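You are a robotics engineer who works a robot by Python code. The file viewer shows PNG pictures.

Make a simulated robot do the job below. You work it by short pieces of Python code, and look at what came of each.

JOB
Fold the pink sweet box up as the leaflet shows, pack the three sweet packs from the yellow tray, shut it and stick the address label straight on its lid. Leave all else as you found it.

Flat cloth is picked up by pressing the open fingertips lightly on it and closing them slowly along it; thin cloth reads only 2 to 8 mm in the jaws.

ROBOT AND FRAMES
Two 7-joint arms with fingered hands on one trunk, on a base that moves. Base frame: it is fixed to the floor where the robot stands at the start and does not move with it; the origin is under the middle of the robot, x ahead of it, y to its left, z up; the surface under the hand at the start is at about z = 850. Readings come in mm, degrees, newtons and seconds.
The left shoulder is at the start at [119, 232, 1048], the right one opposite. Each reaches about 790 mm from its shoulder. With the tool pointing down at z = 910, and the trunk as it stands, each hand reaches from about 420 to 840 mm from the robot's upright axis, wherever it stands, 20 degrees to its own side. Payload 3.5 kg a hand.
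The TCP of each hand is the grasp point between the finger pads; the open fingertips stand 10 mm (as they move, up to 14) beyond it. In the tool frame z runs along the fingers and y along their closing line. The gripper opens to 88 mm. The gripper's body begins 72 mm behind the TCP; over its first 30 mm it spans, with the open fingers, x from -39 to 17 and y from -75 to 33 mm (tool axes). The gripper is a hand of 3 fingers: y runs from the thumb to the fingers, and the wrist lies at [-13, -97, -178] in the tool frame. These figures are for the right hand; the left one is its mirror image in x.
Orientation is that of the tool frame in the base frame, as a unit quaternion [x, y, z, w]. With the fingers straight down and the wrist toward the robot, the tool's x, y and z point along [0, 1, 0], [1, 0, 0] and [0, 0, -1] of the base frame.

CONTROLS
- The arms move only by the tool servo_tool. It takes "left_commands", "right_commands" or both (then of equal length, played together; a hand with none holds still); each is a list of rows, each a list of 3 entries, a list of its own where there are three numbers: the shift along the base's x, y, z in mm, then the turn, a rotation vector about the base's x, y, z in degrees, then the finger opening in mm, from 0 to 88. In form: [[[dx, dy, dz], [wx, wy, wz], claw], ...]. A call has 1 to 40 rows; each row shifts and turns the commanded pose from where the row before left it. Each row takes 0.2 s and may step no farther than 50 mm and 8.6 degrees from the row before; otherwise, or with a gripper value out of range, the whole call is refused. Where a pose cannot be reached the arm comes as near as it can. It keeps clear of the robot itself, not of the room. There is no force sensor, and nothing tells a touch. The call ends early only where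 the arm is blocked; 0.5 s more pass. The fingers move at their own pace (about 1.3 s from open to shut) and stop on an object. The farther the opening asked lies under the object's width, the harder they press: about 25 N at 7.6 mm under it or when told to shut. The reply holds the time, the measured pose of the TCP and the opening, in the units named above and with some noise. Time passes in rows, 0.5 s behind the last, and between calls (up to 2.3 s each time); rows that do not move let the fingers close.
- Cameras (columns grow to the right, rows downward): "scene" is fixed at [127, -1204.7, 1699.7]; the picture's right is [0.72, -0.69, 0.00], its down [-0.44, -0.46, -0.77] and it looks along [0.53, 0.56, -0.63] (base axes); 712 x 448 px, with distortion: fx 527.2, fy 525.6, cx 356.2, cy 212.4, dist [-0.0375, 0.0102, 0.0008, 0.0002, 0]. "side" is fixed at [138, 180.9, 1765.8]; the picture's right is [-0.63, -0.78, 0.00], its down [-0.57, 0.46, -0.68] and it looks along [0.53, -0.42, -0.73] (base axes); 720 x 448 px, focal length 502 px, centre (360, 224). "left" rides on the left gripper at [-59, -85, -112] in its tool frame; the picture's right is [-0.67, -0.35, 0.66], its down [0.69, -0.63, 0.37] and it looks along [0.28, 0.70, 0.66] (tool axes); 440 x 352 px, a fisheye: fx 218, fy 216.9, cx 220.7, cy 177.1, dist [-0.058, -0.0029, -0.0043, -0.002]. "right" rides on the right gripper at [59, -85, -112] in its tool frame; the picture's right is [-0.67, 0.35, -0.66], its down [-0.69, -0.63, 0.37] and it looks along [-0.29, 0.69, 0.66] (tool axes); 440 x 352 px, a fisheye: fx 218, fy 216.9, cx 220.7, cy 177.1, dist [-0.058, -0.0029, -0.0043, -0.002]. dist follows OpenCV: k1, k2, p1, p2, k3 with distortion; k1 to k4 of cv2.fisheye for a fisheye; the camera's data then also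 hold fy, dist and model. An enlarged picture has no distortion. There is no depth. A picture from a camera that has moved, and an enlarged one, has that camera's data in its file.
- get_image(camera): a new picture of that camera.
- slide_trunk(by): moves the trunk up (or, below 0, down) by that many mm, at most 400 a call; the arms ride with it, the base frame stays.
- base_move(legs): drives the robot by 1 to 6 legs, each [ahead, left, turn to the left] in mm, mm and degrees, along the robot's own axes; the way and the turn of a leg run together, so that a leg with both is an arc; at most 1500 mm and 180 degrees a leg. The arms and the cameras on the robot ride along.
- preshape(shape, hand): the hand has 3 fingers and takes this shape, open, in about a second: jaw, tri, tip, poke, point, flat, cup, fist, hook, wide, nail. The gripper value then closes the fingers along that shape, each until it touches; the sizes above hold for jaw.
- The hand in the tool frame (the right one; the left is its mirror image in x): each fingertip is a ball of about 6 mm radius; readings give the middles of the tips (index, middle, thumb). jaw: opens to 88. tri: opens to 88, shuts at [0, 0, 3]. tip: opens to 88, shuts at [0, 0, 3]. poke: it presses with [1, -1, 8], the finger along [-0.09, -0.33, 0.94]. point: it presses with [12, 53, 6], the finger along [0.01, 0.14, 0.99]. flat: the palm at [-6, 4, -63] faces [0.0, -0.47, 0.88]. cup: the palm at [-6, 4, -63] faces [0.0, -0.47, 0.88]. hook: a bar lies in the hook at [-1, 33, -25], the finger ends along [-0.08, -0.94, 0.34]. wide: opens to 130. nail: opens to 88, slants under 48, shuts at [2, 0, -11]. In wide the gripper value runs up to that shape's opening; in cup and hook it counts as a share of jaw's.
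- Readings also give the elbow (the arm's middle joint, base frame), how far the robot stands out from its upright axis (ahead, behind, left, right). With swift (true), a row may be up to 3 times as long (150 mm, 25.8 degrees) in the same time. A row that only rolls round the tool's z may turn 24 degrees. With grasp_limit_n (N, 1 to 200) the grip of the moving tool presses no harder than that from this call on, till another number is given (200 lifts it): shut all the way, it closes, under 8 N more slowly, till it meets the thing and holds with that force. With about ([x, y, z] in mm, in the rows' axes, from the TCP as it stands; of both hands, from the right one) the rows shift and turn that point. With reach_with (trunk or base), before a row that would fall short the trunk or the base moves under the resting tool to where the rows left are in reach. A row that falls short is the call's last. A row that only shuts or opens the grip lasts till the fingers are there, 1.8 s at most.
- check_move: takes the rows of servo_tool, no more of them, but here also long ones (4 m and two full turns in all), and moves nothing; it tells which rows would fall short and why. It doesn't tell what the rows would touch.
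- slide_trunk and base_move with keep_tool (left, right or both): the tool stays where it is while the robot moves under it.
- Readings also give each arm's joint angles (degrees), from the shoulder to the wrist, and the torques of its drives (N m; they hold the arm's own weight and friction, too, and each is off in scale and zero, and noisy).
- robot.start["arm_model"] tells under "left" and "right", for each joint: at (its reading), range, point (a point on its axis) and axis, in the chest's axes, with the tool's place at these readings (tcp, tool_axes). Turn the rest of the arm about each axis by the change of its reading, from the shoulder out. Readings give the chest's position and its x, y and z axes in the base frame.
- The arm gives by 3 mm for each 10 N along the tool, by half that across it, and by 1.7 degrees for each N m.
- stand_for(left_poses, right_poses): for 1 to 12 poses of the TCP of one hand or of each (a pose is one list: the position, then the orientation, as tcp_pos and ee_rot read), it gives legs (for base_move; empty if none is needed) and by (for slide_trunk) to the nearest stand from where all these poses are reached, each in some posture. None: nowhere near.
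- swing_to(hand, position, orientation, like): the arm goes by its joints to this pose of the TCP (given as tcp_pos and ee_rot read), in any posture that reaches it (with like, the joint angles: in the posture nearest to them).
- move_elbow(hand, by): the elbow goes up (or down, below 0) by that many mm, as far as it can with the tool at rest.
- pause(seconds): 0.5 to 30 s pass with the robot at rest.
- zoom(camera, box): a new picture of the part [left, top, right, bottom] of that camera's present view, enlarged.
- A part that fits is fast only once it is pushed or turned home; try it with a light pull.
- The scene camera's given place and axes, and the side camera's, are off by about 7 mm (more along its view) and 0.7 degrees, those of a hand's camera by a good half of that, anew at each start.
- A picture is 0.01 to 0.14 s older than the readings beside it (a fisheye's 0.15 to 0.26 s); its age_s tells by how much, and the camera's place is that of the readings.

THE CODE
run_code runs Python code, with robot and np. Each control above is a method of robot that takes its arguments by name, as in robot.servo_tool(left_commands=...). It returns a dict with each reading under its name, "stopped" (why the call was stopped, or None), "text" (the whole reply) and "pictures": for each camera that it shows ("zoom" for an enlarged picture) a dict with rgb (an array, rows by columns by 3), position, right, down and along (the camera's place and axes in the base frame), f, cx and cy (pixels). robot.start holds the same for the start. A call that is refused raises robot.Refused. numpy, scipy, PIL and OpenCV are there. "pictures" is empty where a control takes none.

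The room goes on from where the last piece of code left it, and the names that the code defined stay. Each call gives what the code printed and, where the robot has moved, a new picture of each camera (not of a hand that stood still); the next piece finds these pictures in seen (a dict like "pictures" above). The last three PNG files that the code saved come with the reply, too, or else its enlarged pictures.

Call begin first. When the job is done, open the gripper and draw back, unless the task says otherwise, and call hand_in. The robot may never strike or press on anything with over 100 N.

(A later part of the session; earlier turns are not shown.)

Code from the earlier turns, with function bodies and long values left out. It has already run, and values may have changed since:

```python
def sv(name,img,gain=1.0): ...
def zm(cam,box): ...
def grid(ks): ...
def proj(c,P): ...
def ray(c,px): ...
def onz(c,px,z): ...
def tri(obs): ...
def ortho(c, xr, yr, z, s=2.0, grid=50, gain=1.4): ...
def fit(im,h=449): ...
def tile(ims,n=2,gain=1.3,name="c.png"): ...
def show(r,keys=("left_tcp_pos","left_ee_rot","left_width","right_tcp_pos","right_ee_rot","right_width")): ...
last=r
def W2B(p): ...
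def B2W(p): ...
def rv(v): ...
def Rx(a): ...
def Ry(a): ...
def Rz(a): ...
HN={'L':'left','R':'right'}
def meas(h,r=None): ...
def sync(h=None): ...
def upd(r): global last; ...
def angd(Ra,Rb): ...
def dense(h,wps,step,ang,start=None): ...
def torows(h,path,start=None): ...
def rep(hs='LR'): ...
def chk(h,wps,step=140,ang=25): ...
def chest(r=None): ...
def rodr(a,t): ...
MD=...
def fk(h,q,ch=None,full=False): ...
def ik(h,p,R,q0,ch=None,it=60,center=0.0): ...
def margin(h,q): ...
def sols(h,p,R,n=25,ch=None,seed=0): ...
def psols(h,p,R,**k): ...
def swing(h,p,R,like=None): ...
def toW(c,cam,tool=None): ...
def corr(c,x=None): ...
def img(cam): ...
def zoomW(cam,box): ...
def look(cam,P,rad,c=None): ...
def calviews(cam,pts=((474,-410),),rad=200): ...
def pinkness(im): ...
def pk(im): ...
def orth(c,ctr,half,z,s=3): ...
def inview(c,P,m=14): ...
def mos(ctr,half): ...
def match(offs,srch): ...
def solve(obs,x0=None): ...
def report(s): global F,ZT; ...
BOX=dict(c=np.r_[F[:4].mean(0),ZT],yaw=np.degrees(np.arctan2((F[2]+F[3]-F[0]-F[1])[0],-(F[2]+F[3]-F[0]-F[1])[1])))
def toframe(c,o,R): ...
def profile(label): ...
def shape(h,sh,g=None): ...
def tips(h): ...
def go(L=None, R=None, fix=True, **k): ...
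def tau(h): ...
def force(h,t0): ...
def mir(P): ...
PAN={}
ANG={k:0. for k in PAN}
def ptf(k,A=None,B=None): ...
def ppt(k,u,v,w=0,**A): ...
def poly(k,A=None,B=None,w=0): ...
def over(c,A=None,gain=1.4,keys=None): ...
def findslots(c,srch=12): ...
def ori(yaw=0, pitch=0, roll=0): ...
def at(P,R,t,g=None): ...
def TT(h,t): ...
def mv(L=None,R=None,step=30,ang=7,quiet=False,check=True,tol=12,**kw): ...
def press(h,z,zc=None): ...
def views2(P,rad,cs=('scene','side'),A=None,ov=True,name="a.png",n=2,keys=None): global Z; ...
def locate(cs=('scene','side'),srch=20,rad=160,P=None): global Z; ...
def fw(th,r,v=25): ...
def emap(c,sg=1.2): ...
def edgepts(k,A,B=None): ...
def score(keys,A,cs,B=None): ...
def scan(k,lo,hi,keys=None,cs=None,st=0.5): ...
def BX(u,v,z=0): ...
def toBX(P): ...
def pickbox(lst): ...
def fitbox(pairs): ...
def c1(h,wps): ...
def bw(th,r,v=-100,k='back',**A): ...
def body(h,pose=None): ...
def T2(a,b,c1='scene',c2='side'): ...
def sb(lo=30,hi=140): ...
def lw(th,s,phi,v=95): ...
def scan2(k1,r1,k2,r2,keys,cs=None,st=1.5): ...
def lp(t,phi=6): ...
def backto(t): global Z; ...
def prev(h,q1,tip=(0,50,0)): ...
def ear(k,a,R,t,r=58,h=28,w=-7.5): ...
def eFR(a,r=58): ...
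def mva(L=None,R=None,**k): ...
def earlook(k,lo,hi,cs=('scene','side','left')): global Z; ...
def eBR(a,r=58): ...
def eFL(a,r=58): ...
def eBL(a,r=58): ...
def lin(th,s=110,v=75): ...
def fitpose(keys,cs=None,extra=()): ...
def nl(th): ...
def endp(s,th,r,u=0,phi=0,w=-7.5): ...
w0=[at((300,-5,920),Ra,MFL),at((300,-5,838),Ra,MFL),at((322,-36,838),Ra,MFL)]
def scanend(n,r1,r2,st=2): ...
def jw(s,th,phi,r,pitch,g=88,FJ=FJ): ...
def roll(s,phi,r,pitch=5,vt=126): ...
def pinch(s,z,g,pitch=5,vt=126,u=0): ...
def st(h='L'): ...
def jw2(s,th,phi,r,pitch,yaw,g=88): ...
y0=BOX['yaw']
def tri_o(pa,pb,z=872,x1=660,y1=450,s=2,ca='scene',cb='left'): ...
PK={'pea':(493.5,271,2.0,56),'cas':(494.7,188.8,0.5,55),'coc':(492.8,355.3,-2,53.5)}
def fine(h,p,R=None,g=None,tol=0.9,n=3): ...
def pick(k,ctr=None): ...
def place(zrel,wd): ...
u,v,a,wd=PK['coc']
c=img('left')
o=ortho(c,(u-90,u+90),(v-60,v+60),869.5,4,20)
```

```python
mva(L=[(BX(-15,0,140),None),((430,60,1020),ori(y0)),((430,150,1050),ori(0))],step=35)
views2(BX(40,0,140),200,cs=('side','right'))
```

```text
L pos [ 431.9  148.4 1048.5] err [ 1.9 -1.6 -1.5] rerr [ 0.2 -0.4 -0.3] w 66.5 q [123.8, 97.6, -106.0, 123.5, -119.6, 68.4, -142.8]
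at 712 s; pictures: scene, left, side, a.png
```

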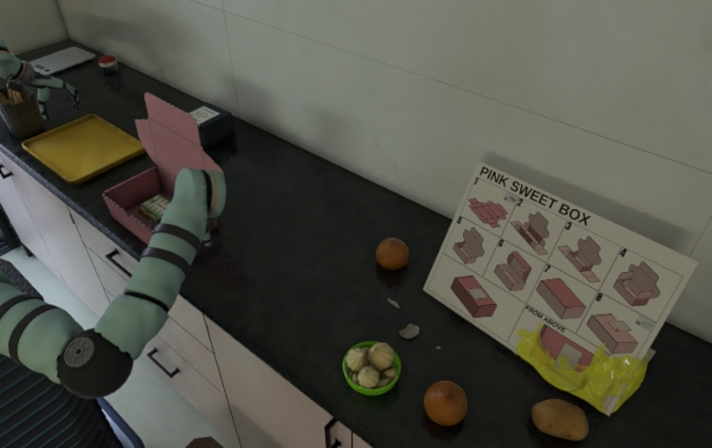

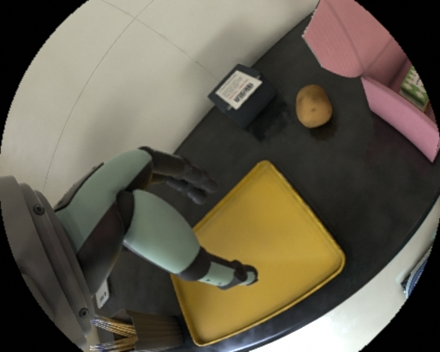

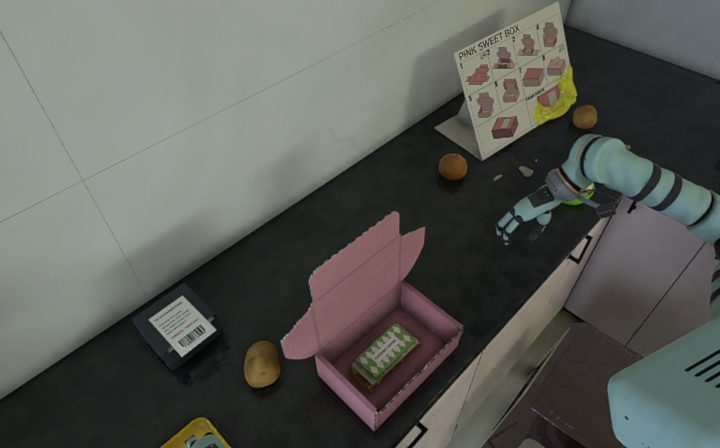

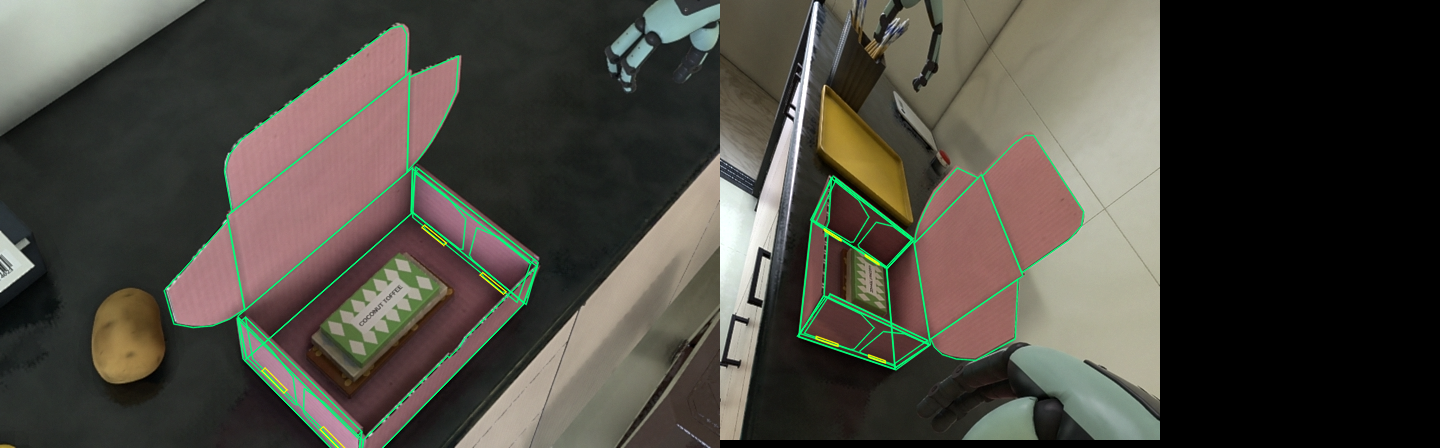

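```python
for k in ('lid','tuck','flL','front','inL','topL'): print(k,PAN[k])
fitpose(['lid','tuck','flL','flR','front','outL','outR'],extra=('back','lid'))
print('crease',toBX(ppt('lid',296,0)),'hinge',toBX(ppt('lid',152,0)),'tuck tip',toBX(ppt('tuck',369,0)), 'inner w', toBX(ppt('lid',296,0,3)))
print(MD['L']['rg'],MD['R']['rg'])
def fr(z,y):
    z=np.array(z,float);z/=np.linalg.norm(z);y=np.array(y,float);y-=z*(y@z);y/=np.linalg.norm(y)
    return np.c_[np.cross(y,z),y,z]
def side(h,yaw=75,down=0,roll=0):
    # hand from its own side; yaw=90 is parallel to the crease; roll>0 lifts the fingers' side (y back-up)
    s=1 if h=='L' else -1
    a,d,r=np.radians([yaw,down,roll])
    z=np.array([np.cos(a)*np.cos(d),-s*np.sin(a)*np.cos(d),-np.sin(d)]);yh=np.array([np.sin(a),s*np.cos(a),0]);up=np.cross(z,yh)*s
    return Rz(BOX['yaw'])@fr(z,yh*np.cos(r)+up*np.sin(r))
print(side('L',75,0,25).round(2),side('R',75,0,25).round(2))
PTL=np.array([-11.5,53,0]);PTR=np.array([11.5,53,0])
w=at(ppt('lid',276,15,8),side('L',72,0,25),PTL);print(w[0],body('L',w));psols('L',w[0],w[1])
for th in (0,50,105):
  for pit in (10,30):
    w=at(ppt('tuck',296+55,0,-8,tuck=th),ori(25,pit),[5,31,2]);print(th,pit,w[0].round(0));psols('R',w[0],w[1])
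```

```text
lid ('back', ((152, 0), (1, 0)), [(152, -107), (296, -107), (296, 107), (152, 107)])
tuck ('lid', ((296, 0), (1, 0)), [(296, -102), (348, -102), (362, -96), (369, -82), (369, 82), (362, 96), (348, 102), (296, 102)])
flL ('lid', ((0, 107), (0, 1)), [(154, 107), (158, 124), (169, 142), (189, 160), (215, 176), (266, 176), (290, 107)])
front ('floor', ((-74, 0), (-1, 0)), [(-74, -115), (-151.5, -115), (-151.5, -11), (-142, -7), (-142, 7), (-151.5, 11), (-151.5, 115), (-74, 115)])
inL ('topL', ((0, 202.5), (0, 1)), [(-72, 202.5), (-69, 279), (-53, 279), (-51, 282), (-27, 282), (-25, 279), (25, 279), (27, 282), (51, 282), (53, 279), (69, 279), (72, 202.5)])
topL ('outL', ((0, 196.5), (0, 1)), [(-72, 196.5), (-72, 202.5), (72, 202.5), (72, 196.5)])
BOX [ 451.1 -202. ] -0.49 {'back': 87.6, 'lid': -0.9} score 27.6
crease [ 8.55698568e+01 -2.25375274e-14  2.20192690e+02] hinge [7.73128026e+01 8.88178420e-16 7.64296179e+01] tuck tip [ 8.97557246e+01 -2.60902411e-14  2.93072581e+02] inner w [ 8.25747928e+01 -1.29896094e-14  2.20364712e+02]
[[ -66.  170.]
 [ -23.  147.]
 [-147.  147.]
 [   2.  144.]
 [-164.  164.]
 [-164.  164.]
 [-172.  172.]] [[ -66.  170.]
 [ -23.  147.]
 [-147.  147.]
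 [   2.  144.]
 [-164.  164.]
 [-164.  164.]
 [-172.  172.]]
[[ 0.41  0.88  0.25]
 [ 0.11  0.23 -0.97]
 [-0.91  0.42  0.  ]] [[-0.41  0.87  0.27]
 [ 0.11 -0.24  0.96]
 [ 0.91  0.42  0.  ]]
[ 486.49370332 -200.67457407 1022.86301488] {'cam': ([-110.0, 82.0, 188.0], 25), 'flange': ([-45.0, 104.0, 133.0], 44), 'wrist': ([-98.0, 145.0, 115.0], 48)}
L [ 56.  39. -60. 107. 117.  42. -16.] marg 37.0 elbow [246. 210. 970.] wrist [354. -56. 970.]
L [  94.   43. -106.  107.  -25.  -78. -131.] marg 37.0 elbow [ 310.  179. 1130.] wrist [354. -56. 970.]
L [ 33.  12. -27. 106.   6. -17.  95.] marg 35.0 elbow [157. 119. 857.] wrist [354. -56. 970.]
L [ 39.  22. -36. 106. -25. -21. 137.] marg 35.0 elbow [185. 159. 883.] wrist [354. -56. 970.]
L [ 29.   2. -19. 106.  37. -21.  56.] marg 25.0 elbow [132.  74. 843.] wrist [354. -56. 970.]
L [  29.    1.  -18.  106. -152.   22. -138.] marg 12.0 elbow [130.  69. 842.] wrist [354. -56. 970.]
0 10 [ 522. -220. 1126.]
R [  87.   44.  -36.   97.   92. -104.   69.] marg 47.0 elbow [ 302. -501. 1130.] wrist [ 413. -285. 1284.]
R [ 125.   60.  -95.   98. -109.   57. -146.] marg 26.0 elbow [ 246. -519. 1295.] wrist [ 413. -285. 1284.]
R [  91.   48.  -44.   97. -146.   97. -170.] marg 2.0 elbow [ 296. -513. 1154.] wrist [ 413. -285. 1284.]
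0 30 [ 525. -219. 1116.]
R [  65.   25.  -13.  112.   61. -104.   55.] marg 32.0 elbow [ 283. -452.  993.] wrist [ 373. -304. 1221.]
R [ 89.  60. -57. 113.  64. -68.  79.] marg 31.0 elbow [ 266. -564. 1163.] wrist [ 373. -304. 1221.]
R [  64.   -4.    8.  112.   48. -118.   34.] marg 19.0 elbow [ 259. -319.  958.] wrist [ 373. -304. 1221.]
R [ 110.   66.  -84.  114. -149.   53. -119.] marg 15.0 elbow [ 247. -561. 1243.] wrist [ 374. -304. 1222.]
R [ 66. -14.  16. 112. 141. 120. 123.] marg 9.0 elbow [ 247. -275.  965.] wrist [ 373. -304. 1221.]
50 10 [ 476. -220. 1115.]
R [  89.   52.  -44.  110.   95. -100.   78.] marg 34.0 elbow [ 287. -533. 1153.] wrist [ 367. -285. 1274.]
R [ 125.   64.  -93.  110. -116.   60. -138.] marg 34.0 elbow [ 234. -538. 1295.] wrist [ 367. -285. 1274.]
50 30 [ 479. -219. 1105.]
R [  62.   31.  -18.  123.   65. -107.   67.] marg 21.0 elbow [ 273. -485.  995.] wrist [ 328. -303. 1210.]
R [ 79.  57. -45. 124.  65. -82.  83.] marg 20.0 elbow [ 264. -568. 1120.] wrist [ 328. -303. 1210.]
R [ 99.  67. -71. 124.  60. -67.  93.] marg 20.0 elbow [ 246. -578. 1208.] wrist [ 328. -303. 1211.]
R [ 59. -12.   9. 123. 137. 128. 124.] marg 11.0 elbow [ 233. -289.  940.] wrist [ 328. -303. 1211.]
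R [ 107.   69.  -81.  125. -156.   62. -116.] marg 8.0 elbow [ 238. -575. 1235.] wrist [ 328. -303. 1211.]
105 10 [ 455. -220. 1068.]
R [  81.   52.  -43.  118.   89. -100.   83.] marg 26.0 elbow [ 281. -542. 1117.] wrist [ 346. -285. 1227.]
R [108.  64. -78. 118.  87. -71.  84.] marg 26.0 elbow [ 253. -556. 1236.] wrist [ 346. -285. 1227.]
R [ 121.   65.  -94.  118. -127.   60. -127.] marg 26.0 elbow [ 239. -546. 1279.] wrist [ 346. -285. 1227.]
105 30 [ 458. -219. 1058.]
R [  52.   26.  -18.  129.   58. -107.   63.] marg 15.0 elbow [ 243. -475.  943.] wrist [ 307. -303. 1164.]
R [ 73.  58. -48. 130.  56. -83.  87.] marg 14.0 elbow [ 255. -577. 1093.] wrist [ 307. -303. 1164.]
R [ 48. -12.   3. 128. 141. 122. 128.] marg 11.0 elbow [ 195. -298.  899.] wrist [ 307. -303. 1164.]
at 712 s; pictures: none, as the robot has not moved
```

```python
go(L=[((450,200,1170),ori(0))])
RL=side('L',72,0,25)
p1=np.array([520,120,1170.])
q1,e=ik('L',p1,RL,[70,70,-60,110,115,40,-16]);print(q1.round(0),e)
psols('L',p1,RL)
prev('L',q1,(0,0,0))
```

```text
L pos [ 449.9  198.7 1171.5] err [-0.1 -1.3  1.5] rerr [0.1 0.1 0. ] w 66.5 q [130.5, 97.1, -97.9, 103.9, -108.3, 84.9, -170.4]
[ 56.  91. -51. 103.  60.  29.  89.] 3.123981733810142e-05
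L [ 34.  43.  14. 101. 109. -43.  42.] marg 43.0 elbow [158. 279. 946.] wrist [ 388.  265. 1118.]
L [ 44.  85. -33. 102.  48.  22. 101.] marg 42.0 elbow [ 120.  369. 1121.] wrist [ 388.  265. 1118.]
L [ 77.  94. -79. 103. -93. -38. -79.] marg 41.0 elbow [ 127.  361. 1192.] wrist [ 388.  265. 1118.]
L [ 91.  94. -95. 103.  69.  43.  79.] marg 41.0 elbow [ 131.  356. 1209.] wrist [ 388.  265. 1118.]
L [ 51.  11.  44. 102.  96. -90.  53.] marg 34.0 elbow [232. 122. 922.] wrist [ 388.  265. 1118.]
L [  33.   47.   11.  101.  -88.   38. -160.] marg 12.0 elbow [152. 292. 956.] wrist [ 388.  265. 1117.]
L [-48. 137.  30.  95.  79.  65.  75.] marg 10.0 elbow [ 148.  301. 1272.] wrist [ 388.  265. 1118.]
L [  58.    4.   54.  103. -149.  102.  170.] marg 2.0 elbow [252.  83. 941.] wrist [ 388.  265. 1117.]
[ 447.  200. 1173.] [ 105.  342. 1276.]
[ 437.  106. 1160.] [ 117.  344. 1262.]
[ 444.   55. 1180.] [ 127.  347. 1244.]
[ 467.   46. 1191.] [ 133.  351. 1223.]
[ 485.   56. 1183.] [ 135.  356. 1201.]
[ 498.   76. 1176.] [ 131.  362. 1178.]
[ 520.  120. 1170.] [ 122.  368. 1155.]
at 714 s; pictures: scene, left, side
```

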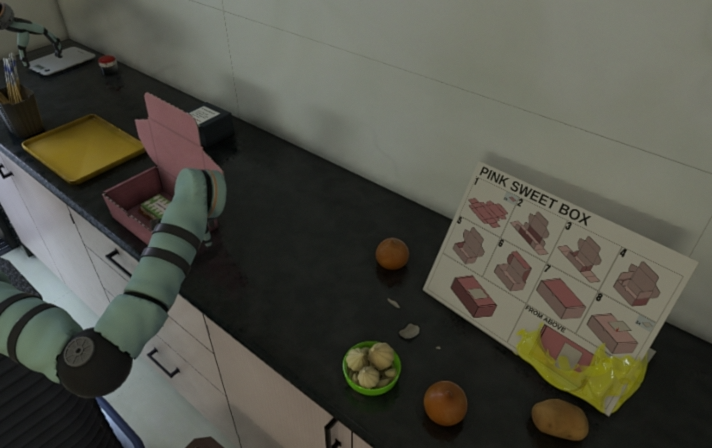

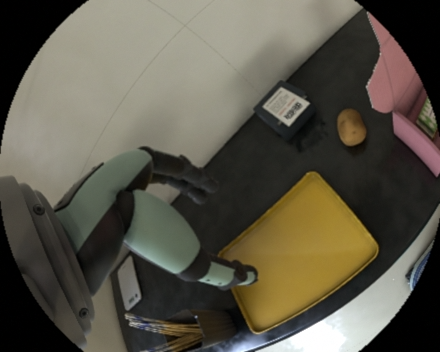

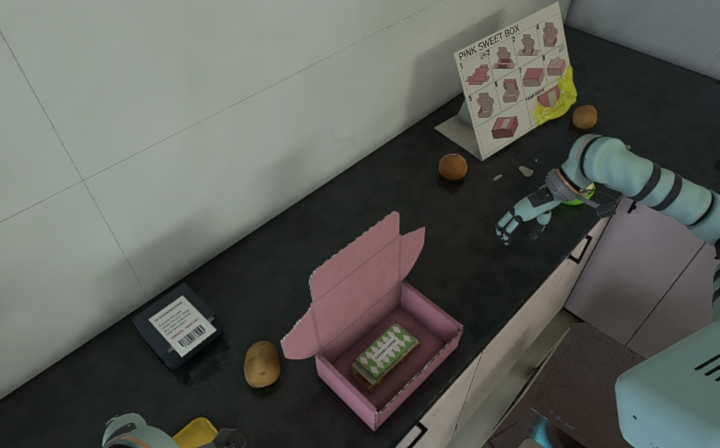

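```python
q1,e=ik('L',p1,RL,[85,94,-88,103,-100,-40,-90]);print(q1.round(0),e);prev('L',q1,(0,0,0))
swing('L',p1,RL,q1)
shape('L','point')
w=at(ppt('lid',276,15,8),RL,PTL)
c1('L',[((450,20,1080),RL),(w[0]+[-30,40,0],RL),w])
w0=at(ppt('tuck',296+55,0,-25),ori(20,15),[5,31,2]);print(w0[0])
c1('R',[((430,-420,1200),ori(30,15)),(w0[0]+[0,0,70],w0[1]),w0])
```

```text
[ 84.  94. -87. 103. -91. -40. -79.] 0.000483643050738296
[ 447.  200. 1173.] [ 105.  342. 1276.]
[ 494.  185. 1161.] [ 112.  344. 1266.]
[ 528.  165. 1154.] [ 119.  346. 1255.]
[ 549.  145. 1154.] [ 124.  349. 1242.]
[ 554.  129. 1158.] [ 128.  352. 1229.]
[ 544.  120. 1164.] [ 129.  355. 1215.]
[ 520.  120. 1170.] [ 129.  359. 1200.]
Traceback (most recent call last):
  File "code106", line 2, in <module>
    swing('L',p1,RL,q1)
    ~~~~~^^^^^^^^^^^^^^
  File "code10", line 5, in swing
    r=upd(robot.swing_to(hand=HN[h],position=W2B(p).tolist(),orientation=Rot.from_matrix(RW@R).as_quat().tolist(),**kw))
          ~~~~~~~~~~~~~~^^^^^^^^^^^^^^^^^^^^^^^^^^^^^^^^^^^^^^^^^^^^^^^^^^^^^^^^^^^^^^^^^^^^^^^^^^^^^^^^^^^^^^^^^^^^^^^
Refused: it found no way there; nothing moved
at 714 s; pictures: scene, side
```

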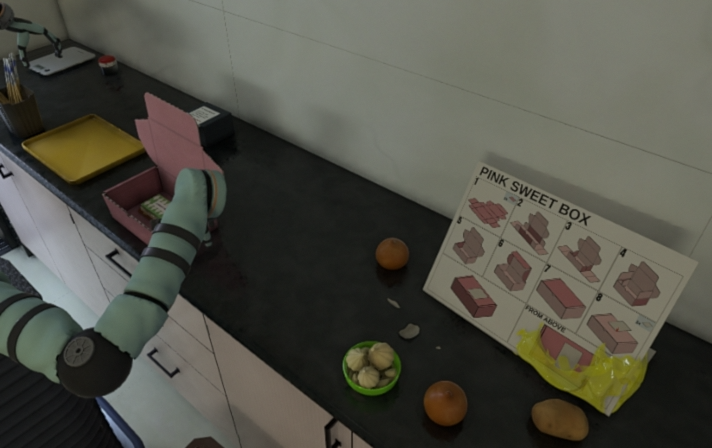

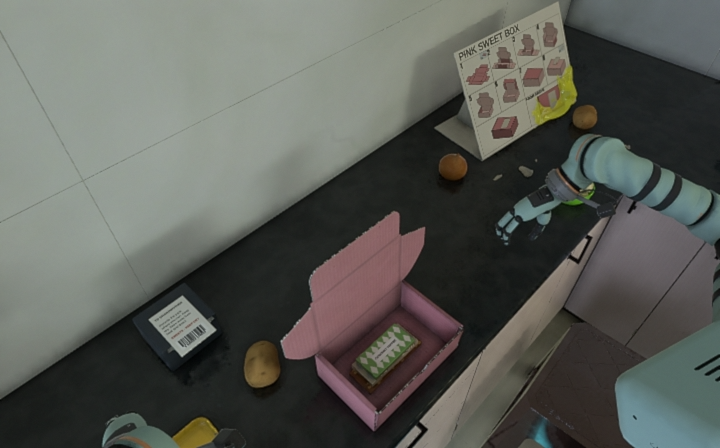

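```python
w=at(ppt('lid',276,15,8),RL,PTL)
print(chk('L',[(p1,RL)],step=50,ang=12)[:900])
print(chk('L',[(p1,RL),((450,20,1080),RL),(w[0]+[-30,40,0],RL),w],step=50,ang=12)[:900])
print(chk('L',[((450,20,1080),RL),(w[0]+[-30,40,0],RL),w],step=50,ang=12)[:900])
```

```text
every row is in reach
left fingertips at the last pose, as now bent (base frame): [[537.0, 188.0, 1193.0], [541.0, 190.0, 1179.0], [471.0, 160.0, 1153.0]]
every row is in reach
left fingertips at the last pose, as now bent (base frame): [[539.0, -135.0, 1045.0], [543.0, -133.0, 1032.0], [473.0, -163.0, 1006.0]]
every row is in reach
left fingertips at the last pose, as now bent (base frame): [[539.0, -135.0, 1046.0], [544.0, -133.0, 1033.0], [474.0, -163.0, 1006.0]]
at 714 s; pictures: scene, side
```

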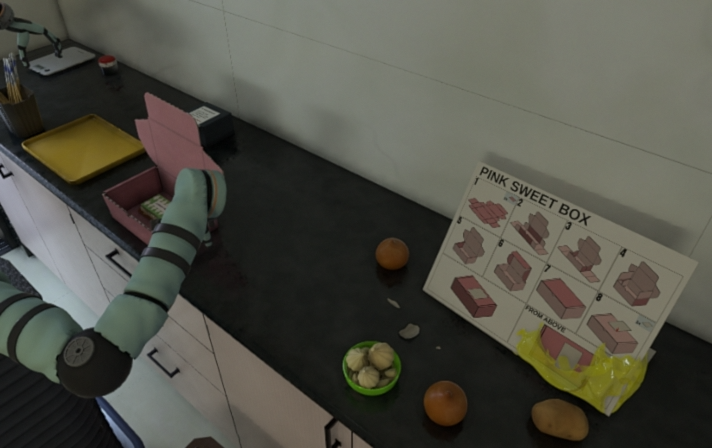

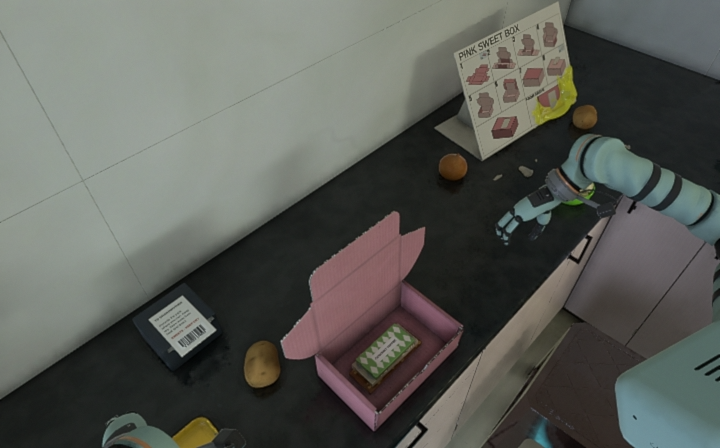

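```python
go(L=[((480,90,1110),RL),((450,20,1060),RL)])
print(B2W(last['left_elbow']))
shape('L','point')
w0=at(ppt('tuck',296+55,0,-25),ori(20,15),[5,31,2]);print(w0[0])
c1('R',[((430,-420,1200),ori(30,15)),(w0[0]+[0,0,70],w0[1]),w0])
```

```text
Traceback (most recent call last):
  File "code108", line 1, in <module>
    go(L=[((480,90,1110),RL),((450,20,1060),RL)])
    ~~^^^^^^^^^^^^^^^^^^^^^^^^^^^^^^^^^^^^^^^^^^^
  File "code18", line 16, in go
    mv(L=L,R=R,quiet=True,**k)
    ~~^^^^^^^^^^^^^^^^^^^^^^^^
  File "code23", line 11, in mv
    if not t.startswith("every"): raise RuntimeError(t[:500])
                                  ^^^^^^^^^^^^^^^^^^^^^^^^^^^
RuntimeError: left hand would fall short: row 8 (row 8: joint 7 at its end (1 is at the shoulder); short by 4.0 mm and 3.0 degrees; another posture of the arm reaches the last pose; with reach_with the robot looks for a place from which the rows are in reach)
left fingertips at the last pose, as now bent (base frame): [[478.0, 80.0, 1083.0], [483.0, 82.0, 1070.0], [413.0, 53.0, 1043.0]]
at 714 s; pictures: scene, side
```

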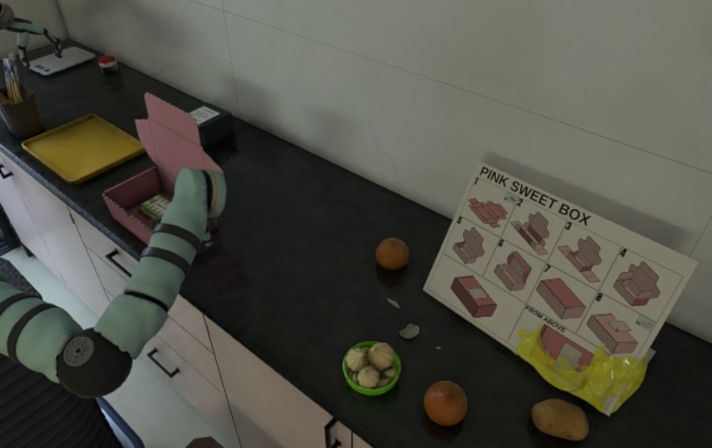

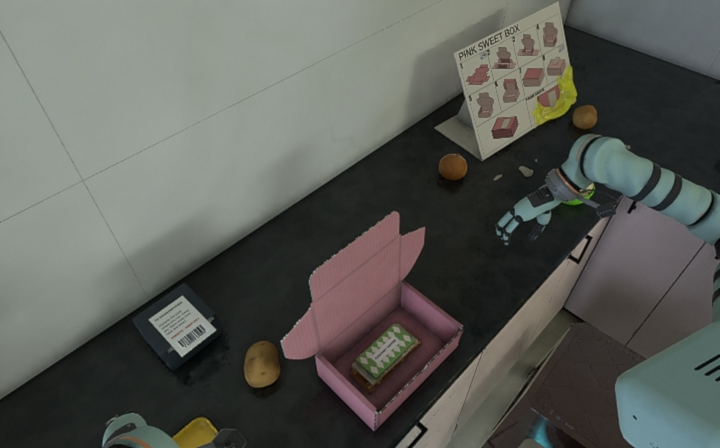

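```python
ok=False
for pp,RR,q0 in ((np.array([500,180,1190.]),RL,[80,94,-80,103,65,40,80]),(np.array([460,230,1170.]),ori(0),[90,80,-50,105,100,-90,50])):
    q1,e=ik('L',pp,RR,q0);print(q1.round(0),e);prev('L',q1,(0,0,0))
    try:
        swing('L',pp,RR,q1);ok=True;break
    except robot.Refused as ex: print(ex)
print(B2W(last['left_elbow']))
```

```text
[ 80. 101. -83. 100.  53.  45.  96.] 0.00038287596488162455
[ 447.  200. 1173.] [ 105.  342. 1276.]
[ 433.  127. 1155.] [ 107.  346. 1263.]
[ 440.   93. 1167.] [ 108.  351. 1251.]
[ 457.   94. 1172.] [ 106.  356. 1239.]
[ 467.  107. 1167.] [ 103.  360. 1228.]
[ 475.  129. 1175.] [  99.  364. 1218.]
[ 500.  180. 1190.] [  93.  368. 1210.]
it found no way there; nothing moved
[ 89.  94. -50.  98. 120. -97.  58.] 1.427152122304766e-05
[ 447.  200. 1173.] [ 105.  342. 1276.]
[ 463.   78. 1248.] [ 111.  342. 1270.]
[ 485.   60. 1378.] [ 116.  344. 1263.]
[ 529.  153. 1441.] [ 120.  345. 1255.]
[ 562.  251. 1377.] [ 123.  347. 1246.]
[ 538.  271. 1254.] [ 125.  350. 1237.]
[ 460.  230. 1170.] [ 126.  352. 1228.]
L pos [ 461.6  230.2 1170.1] err [1.6 0.2 0.1] rerr [0. 0. 0.] w 66.6 q [89.7, 95.3, -49.6, 98.2, 121.1, -97.3, 58.3]
[ 124.34091257  353.49027916 1227.3       ]
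at 718 s; pictures: scene, left, side
```

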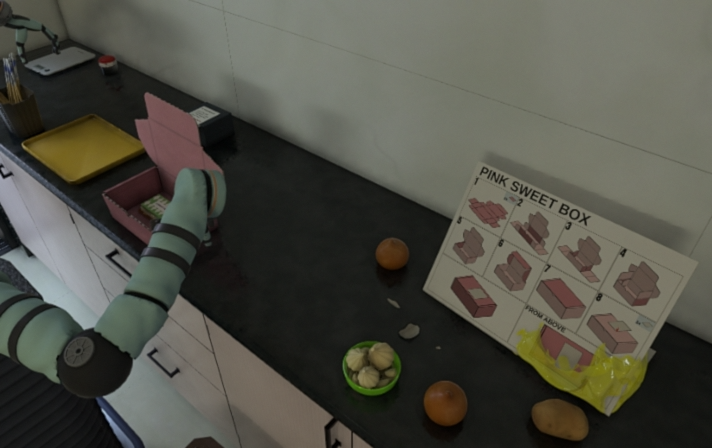

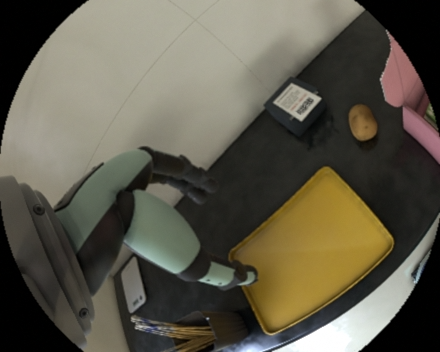

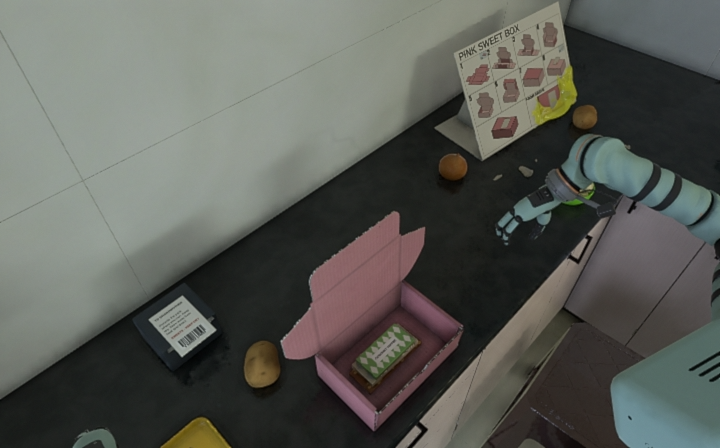

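```python
w=at(ppt('lid',276,15,8),RL,PTL)
def ck(h,wps,step=30,ang=7):
    path=dense(h,wps,step,ang)
    if len(path)>40: path=dense(h,wps,50,12)
    t=robot.check_move(**{HN[h]+"_commands":torows(h,path[:40])})["text"];print(h,len(path),t.split("\n")[0][:260])
def sim(h,wps,step=30,ang=7,ev=3,center=0.05):
    q=np.array(last[HN[h]+'_joint angles'])
    path=dense(h,wps,step,ang)
    for i,(p,R,g) in enumerate(path):
        q,e=ik(h,p,R,q,center=0)
        if i%ev==0 or i==len(path)-1: print(i,q.round(0),round(e,3),fk(h,q,None,True)[2][3].round(0))
for wps in ([((480,90,1110),RL),((450,20,1060),RL),(w[0]+[-30,40,0],RL),w],[((450,20,1060),RL),(w[0]+[-30,40,0],RL),w],[((440,-20,1050),ori(-40,0)),(w[0]+[-40,60,0],RL),w]):
    ck('L',wps);sim('L',wps)
```

```text
L 26 every row is in reach
0 [ 86.  96. -48.  99. 121. -88.  56.] 0.0 [ 117.  358. 1223.]
3 [ 74. 104. -47. 104. 125. -56.  47.] 0.0 [  80.  368. 1221.]
6 [ 62. 107. -48. 110. 142. -25.  23.] 0.001 [  63.  371. 1220.]
9 [ 25.  92. -13. 112. 162. -11.  -5.] 0.001 [  74.  383. 1135.]
12 [ 21.  63.  -6. 112. 159. -10. -14.] 0.0 [ 92. 348. 994.]
15 [ 19.  57. -11. 119. 152.  -1. -21.] 0.0 [ 87. 331. 961.]
18 [ 25.  51. -23. 122. 145.  10. -28.] 0.0 [112. 303. 937.]
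21 [ 32.  41. -34. 119. 140.  20. -36.] 0.0 [150. 256. 914.]
24 [ 39.  29. -40. 111. 135.  24. -41.] 0.0 [182. 194. 898.]
25 [ 41.  25. -40. 106. 134.  24. -41.] 0.0 [195. 172. 899.]
L 22 every row is in reach
0 [ 86.  97. -48. 100. 120. -87.  57.] 0.0 [ 115.  358. 1222.]
3 [ 73. 105. -47. 110. 120. -53.  52.] 0.0 [  76.  368. 1222.]
6 [ 62. 107. -51. 119. 119. -16.  42.] 0.0 [  64.  371. 1218.]
9 [ 33.  94. -29. 123. 120.   7.  25.] 0.0 [  83.  381. 1143.]
12 [ 21.  61. -19. 121.  97.   9.  29.] 0.0 [ 92. 340. 978.]
15 [ 36.  59. -41. 122. 115.  27.  -1.] 0.0 [150. 319. 987.]
18 [ 45.  48. -52. 118. 118.  36. -16.] 0.0 [195. 267. 963.]
21 [ 52.  36. -55. 106. 119.  37. -19.] 0.0 [233. 204. 952.]
L 27 every row is in reach
0 [ 89.  93. -50. 101. 120. -95.  58.] 0.0 [ 133.  352. 1222.]
3 [ 86.  88. -49. 109. 117. -88.  56.] 0.0 [ 155.  345. 1209.]
6 [ 85.  80. -50. 114. 112. -84.  54.] 0.0 [ 192.  328. 1190.]
9 [ 84.  69. -52. 115. 107. -82.  51.] 0.0 [ 236.  296. 1163.]
12 [ 72.  70. -45. 119.  96. -62.  56.] 0.0 [ 218.  314. 1127.]
15 [ 58.  67. -39. 122.  77. -44.  66.] 0.0 [ 202.  320. 1077.]
18 [ 43.  54. -30. 124.  53. -35.  79.] 0.0 [183. 297. 988.]
21 [ 30.  33. -24. 122.  34. -28.  82.] 0.0 [142. 226. 889.]
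24 [ 26.  15. -23. 114.  23. -19.  79.] 0.0 [121. 141. 847.]
26 [ 31.   8. -24. 105.  20. -17.  77.] 0.0 [145. 102. 853.]
at 718 s; pictures: scene, side
```

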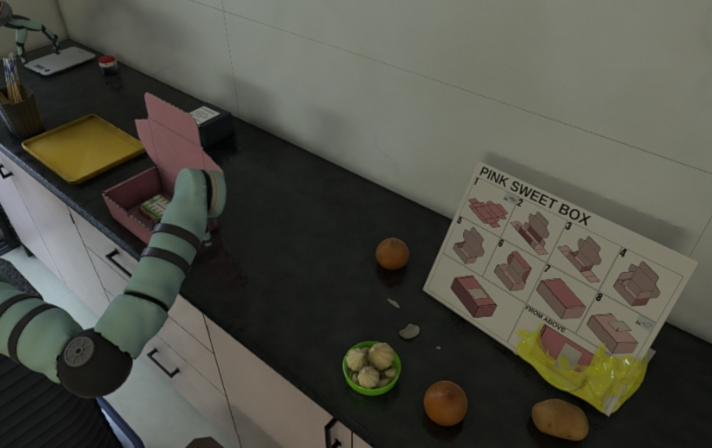

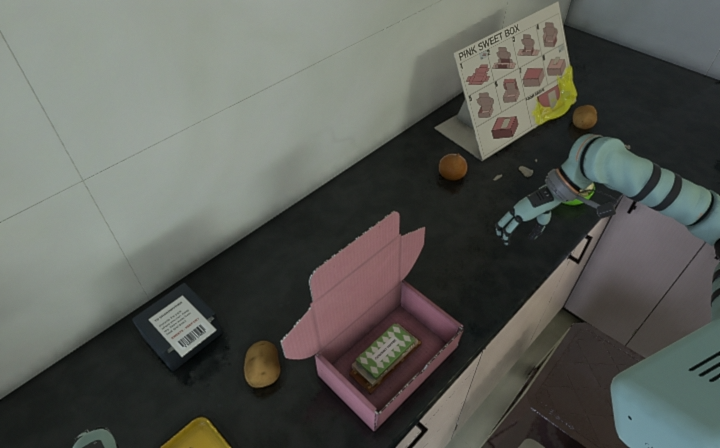

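```python
go(L=[((450,20,1060),RL)])
print(B2W(last['left_elbow']))
shape('L','point')
w0=at(ppt('tuck',296+55,0,-25),ori(20,15),[5,31,2]);print(w0[0])
ck('R',[((430,-420,1200),ori(30,15)),(w0[0]+[0,0,70],w0[1]),w0])
views2(meas('L')[0],120,cs=('side','scene'),ov=False)
```

```text
L pos [ 448.4   19.4 1059.5] err [-1.6 -0.6 -0.5] rerr [ 0.   0.  -0.2] w 66.6 q [18.8, 57.4, -14.6, 121.8, 109.8, 3.4, 17.4]
[ 87.49626145 328.68359289 956.8       ]
L point 80.4 [[-11.7, 52.6, 0.2], [7.7, -6.0, -48.0], [-14.6, 26.0, -22.8]]
[ 537.8699445  -218.11537602 1122.57714231]
R 18 every row is in reach
at 724 s; pictures: scene, left, side, a.png
```

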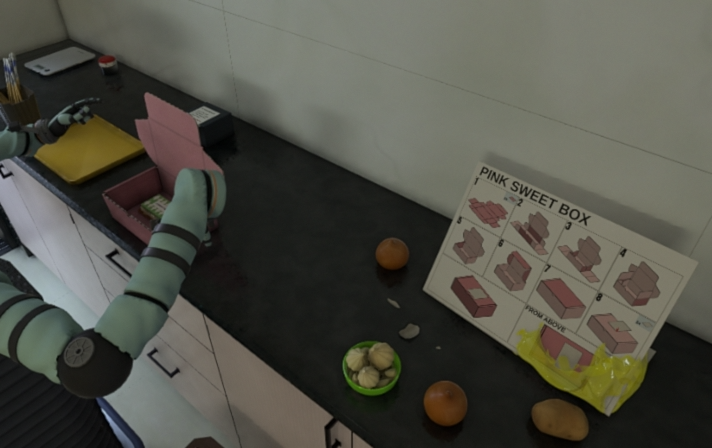

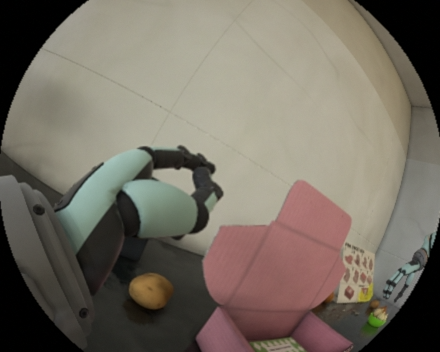

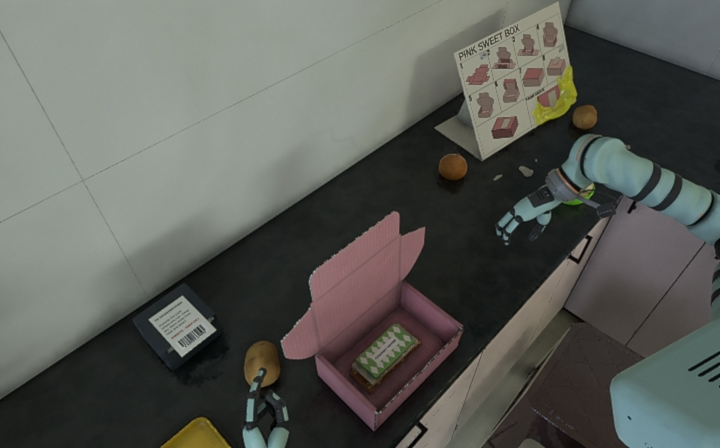

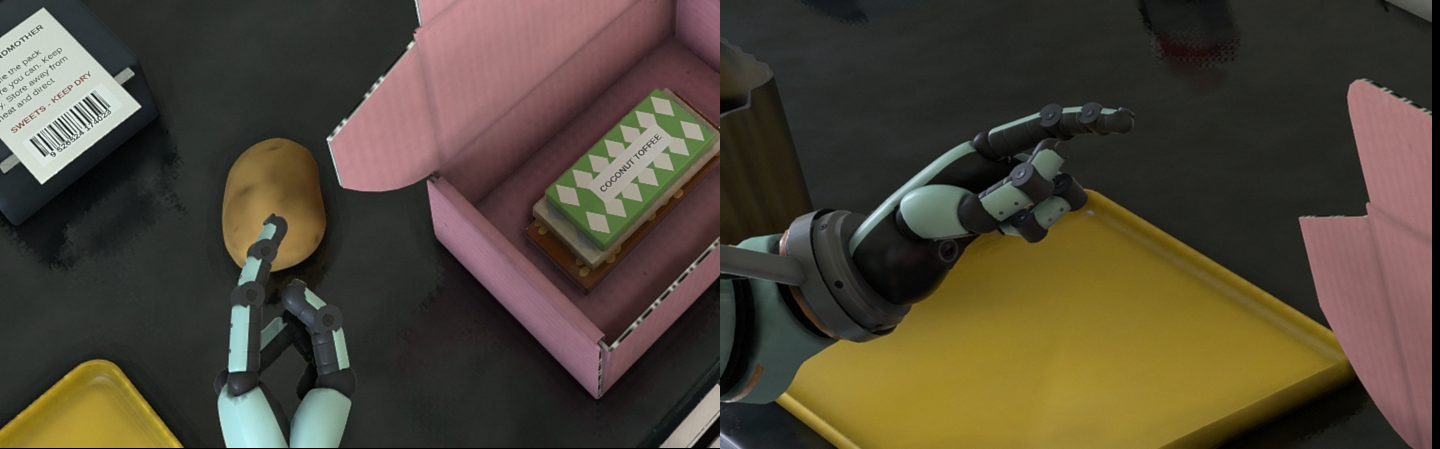

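```python
RT=ori(15,10)
FR=np.array([5,21,3.])
w0=at(ppt('tuck',296+55,5,-22),RT,FR)
go(R=[((430,-420,1200),ori(30,15),30),(w0[0]+[0,0,70],RT)])
print(last['right_fingertips'],B2W(last['right_elbow']))
w=at(ppt('lid',276,10,14),RL,PTL)
go(L=[(w[0]+[-30,40,0],RL),w],step=20)
print(toBX(tips('L')[0]),B2W(last['left_elbow']))
views2(ppt('lid',290,0),130,cs=('side','left','right','scene'),keys=['lid','tuck','flL','flR'])
```

```text
R pos [ 545.  -208.9 1197.7] err [ 2.3 -0.6 -0.4] rerr [ 0.5  0.1 -0.1] w 29.7 q [106.1, 45.8, -51.4, 85.1, 98.3, -101.8, 77.4]
[[5.0, 20.8, 4.5], [-8.4, 21.1, 3.0], [-0.3, -22.2, 2.2]] [ 297.84956897 -478.8762724  1224.9       ]
L pos [ 480.7 -206.6 1024. ] err [ 0.3 -1.   0.8] rerr [ 0.2 -0.3  0.3] w 80.4 q [50.2, 34.3, -54.5, 107.9, 119.4, 37.7, -23.1]
[ 70.1231726    8.78425324 202.09261354] [230.61761832 199.79993524 949.4       ]
at 733 s; pictures: scene, right, left, side, a.png
```

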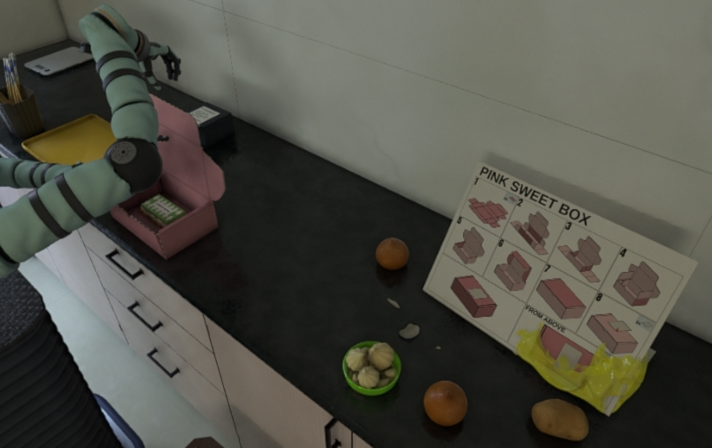

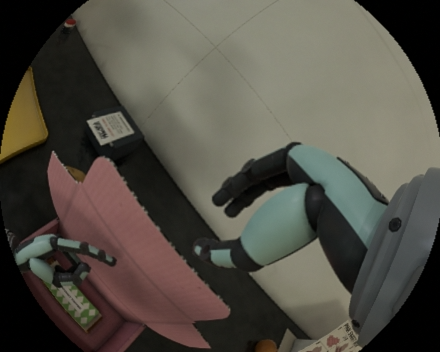

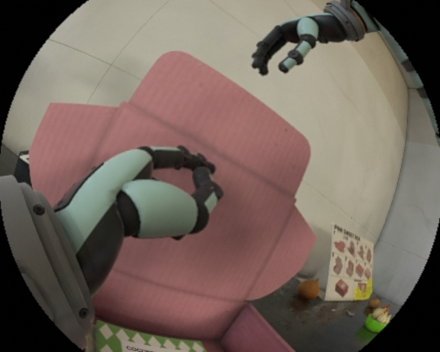

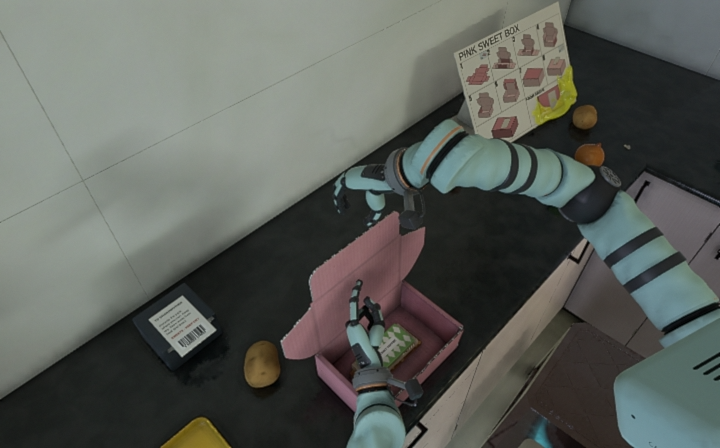

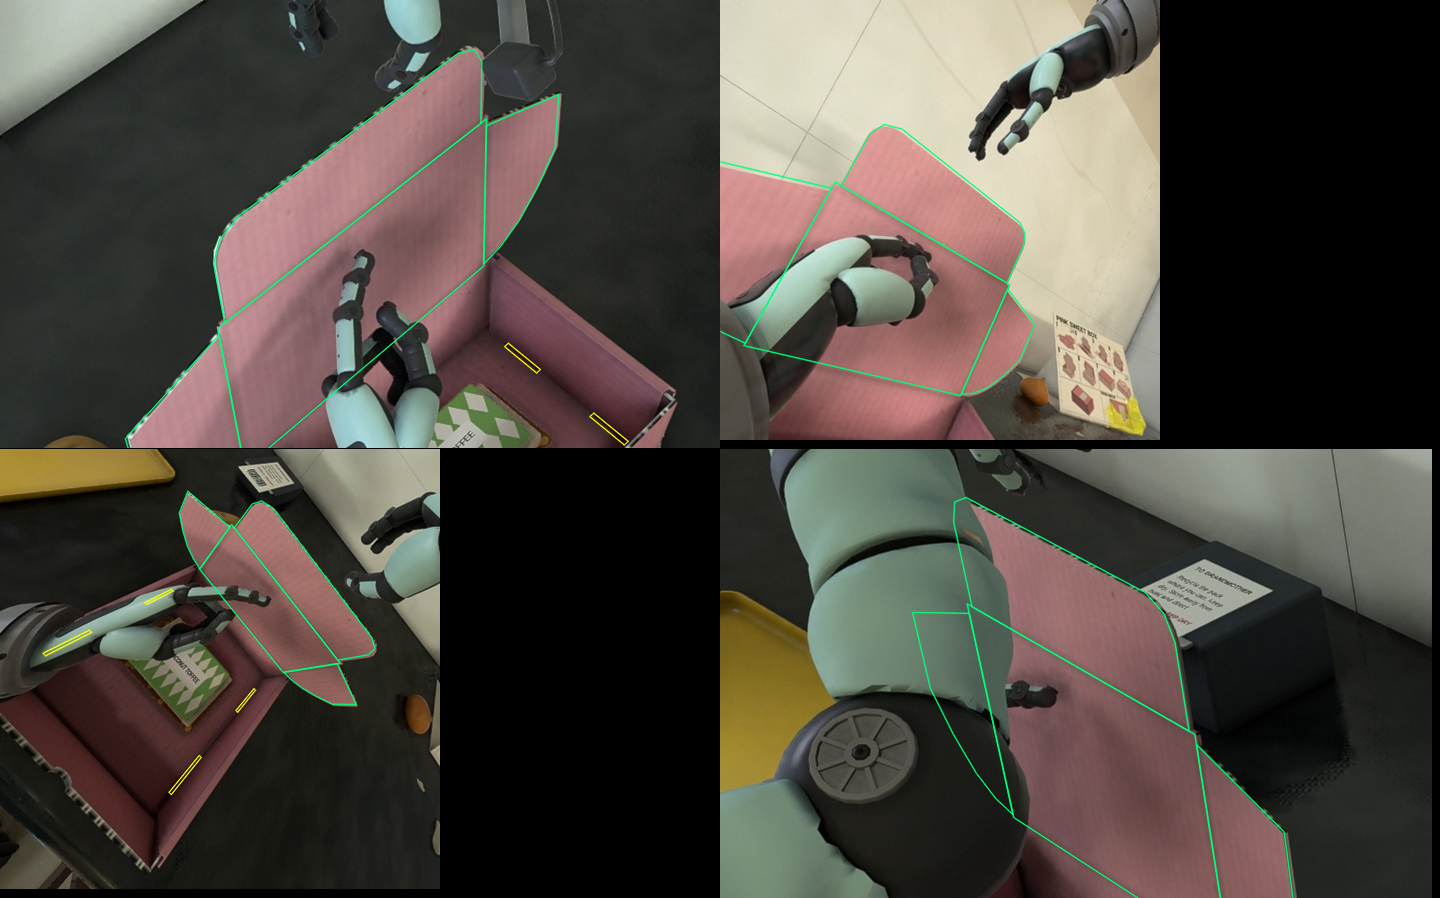

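```python
w=at(ppt('lid',279,10,7.5),RL,PTL)
fine('L',w[0],RL,n=2)
w0=at(ppt('tuck',296+55,5,-17),RT,FR)
go(R=[w0],step=20)
print(toBX(tips('L')[0]),toBX(tips('R')[0]))
def tuckw(th,r=55,w=-6.5): return at(ppt('tuck',296+r,5,w,tuck=th),RT,FR)
t0L,t0R=tau('L'),tau('R')
mva(R=[tuckw(th) for th in (0,5,10,15,20,25,30,35)],step=6)
print(toBX(tips('L')[0]),toBX(tips('R')[0]),force('L',t0L).round(1),force('R',t0R).round(1))
ANG['tuck']=35
views2(ppt('lid',250,0),170,cs=('side','left','right','scene'))
```

```text
L pos [ 488.  -204.3 1027.2] err [0.9 1.4 1.4] rerr [ 0.1 -0.1  0. ] w 80.4 q [51.2, 34.4, -54.2, 106.6, 120.1, 36.7, -22.0]
R pos [ 537.6 -209.1 1128.4] err [-0.  -0.8 -0. ] rerr [-0.2 -0.1  0.1] w 29.7 q [96.2, 46.3, -52.0, 94.8, 89.9, -98.6, 81.4]
[ 77.32286414  11.22279658 205.29540579] [105.69470444   4.24420522 272.56951861]
R pos [ 496.1 -208.6 1126.7] err [ 2.  -0.7  2. ] rerr [ 0.1 -0.  -0.5] w 31.7 q [96.8, 50.2, -53.1, 105.2, 93.1, -102.2, 90.9]
[ 73.16080485   6.49117074 203.79235151] [ 65.36903581   4.41997437 272.74347107] [-7.8  2.   2. ] [ 1.6 -3.3  2.2]
at 739 s; pictures: scene, right, left, side, a.png
```

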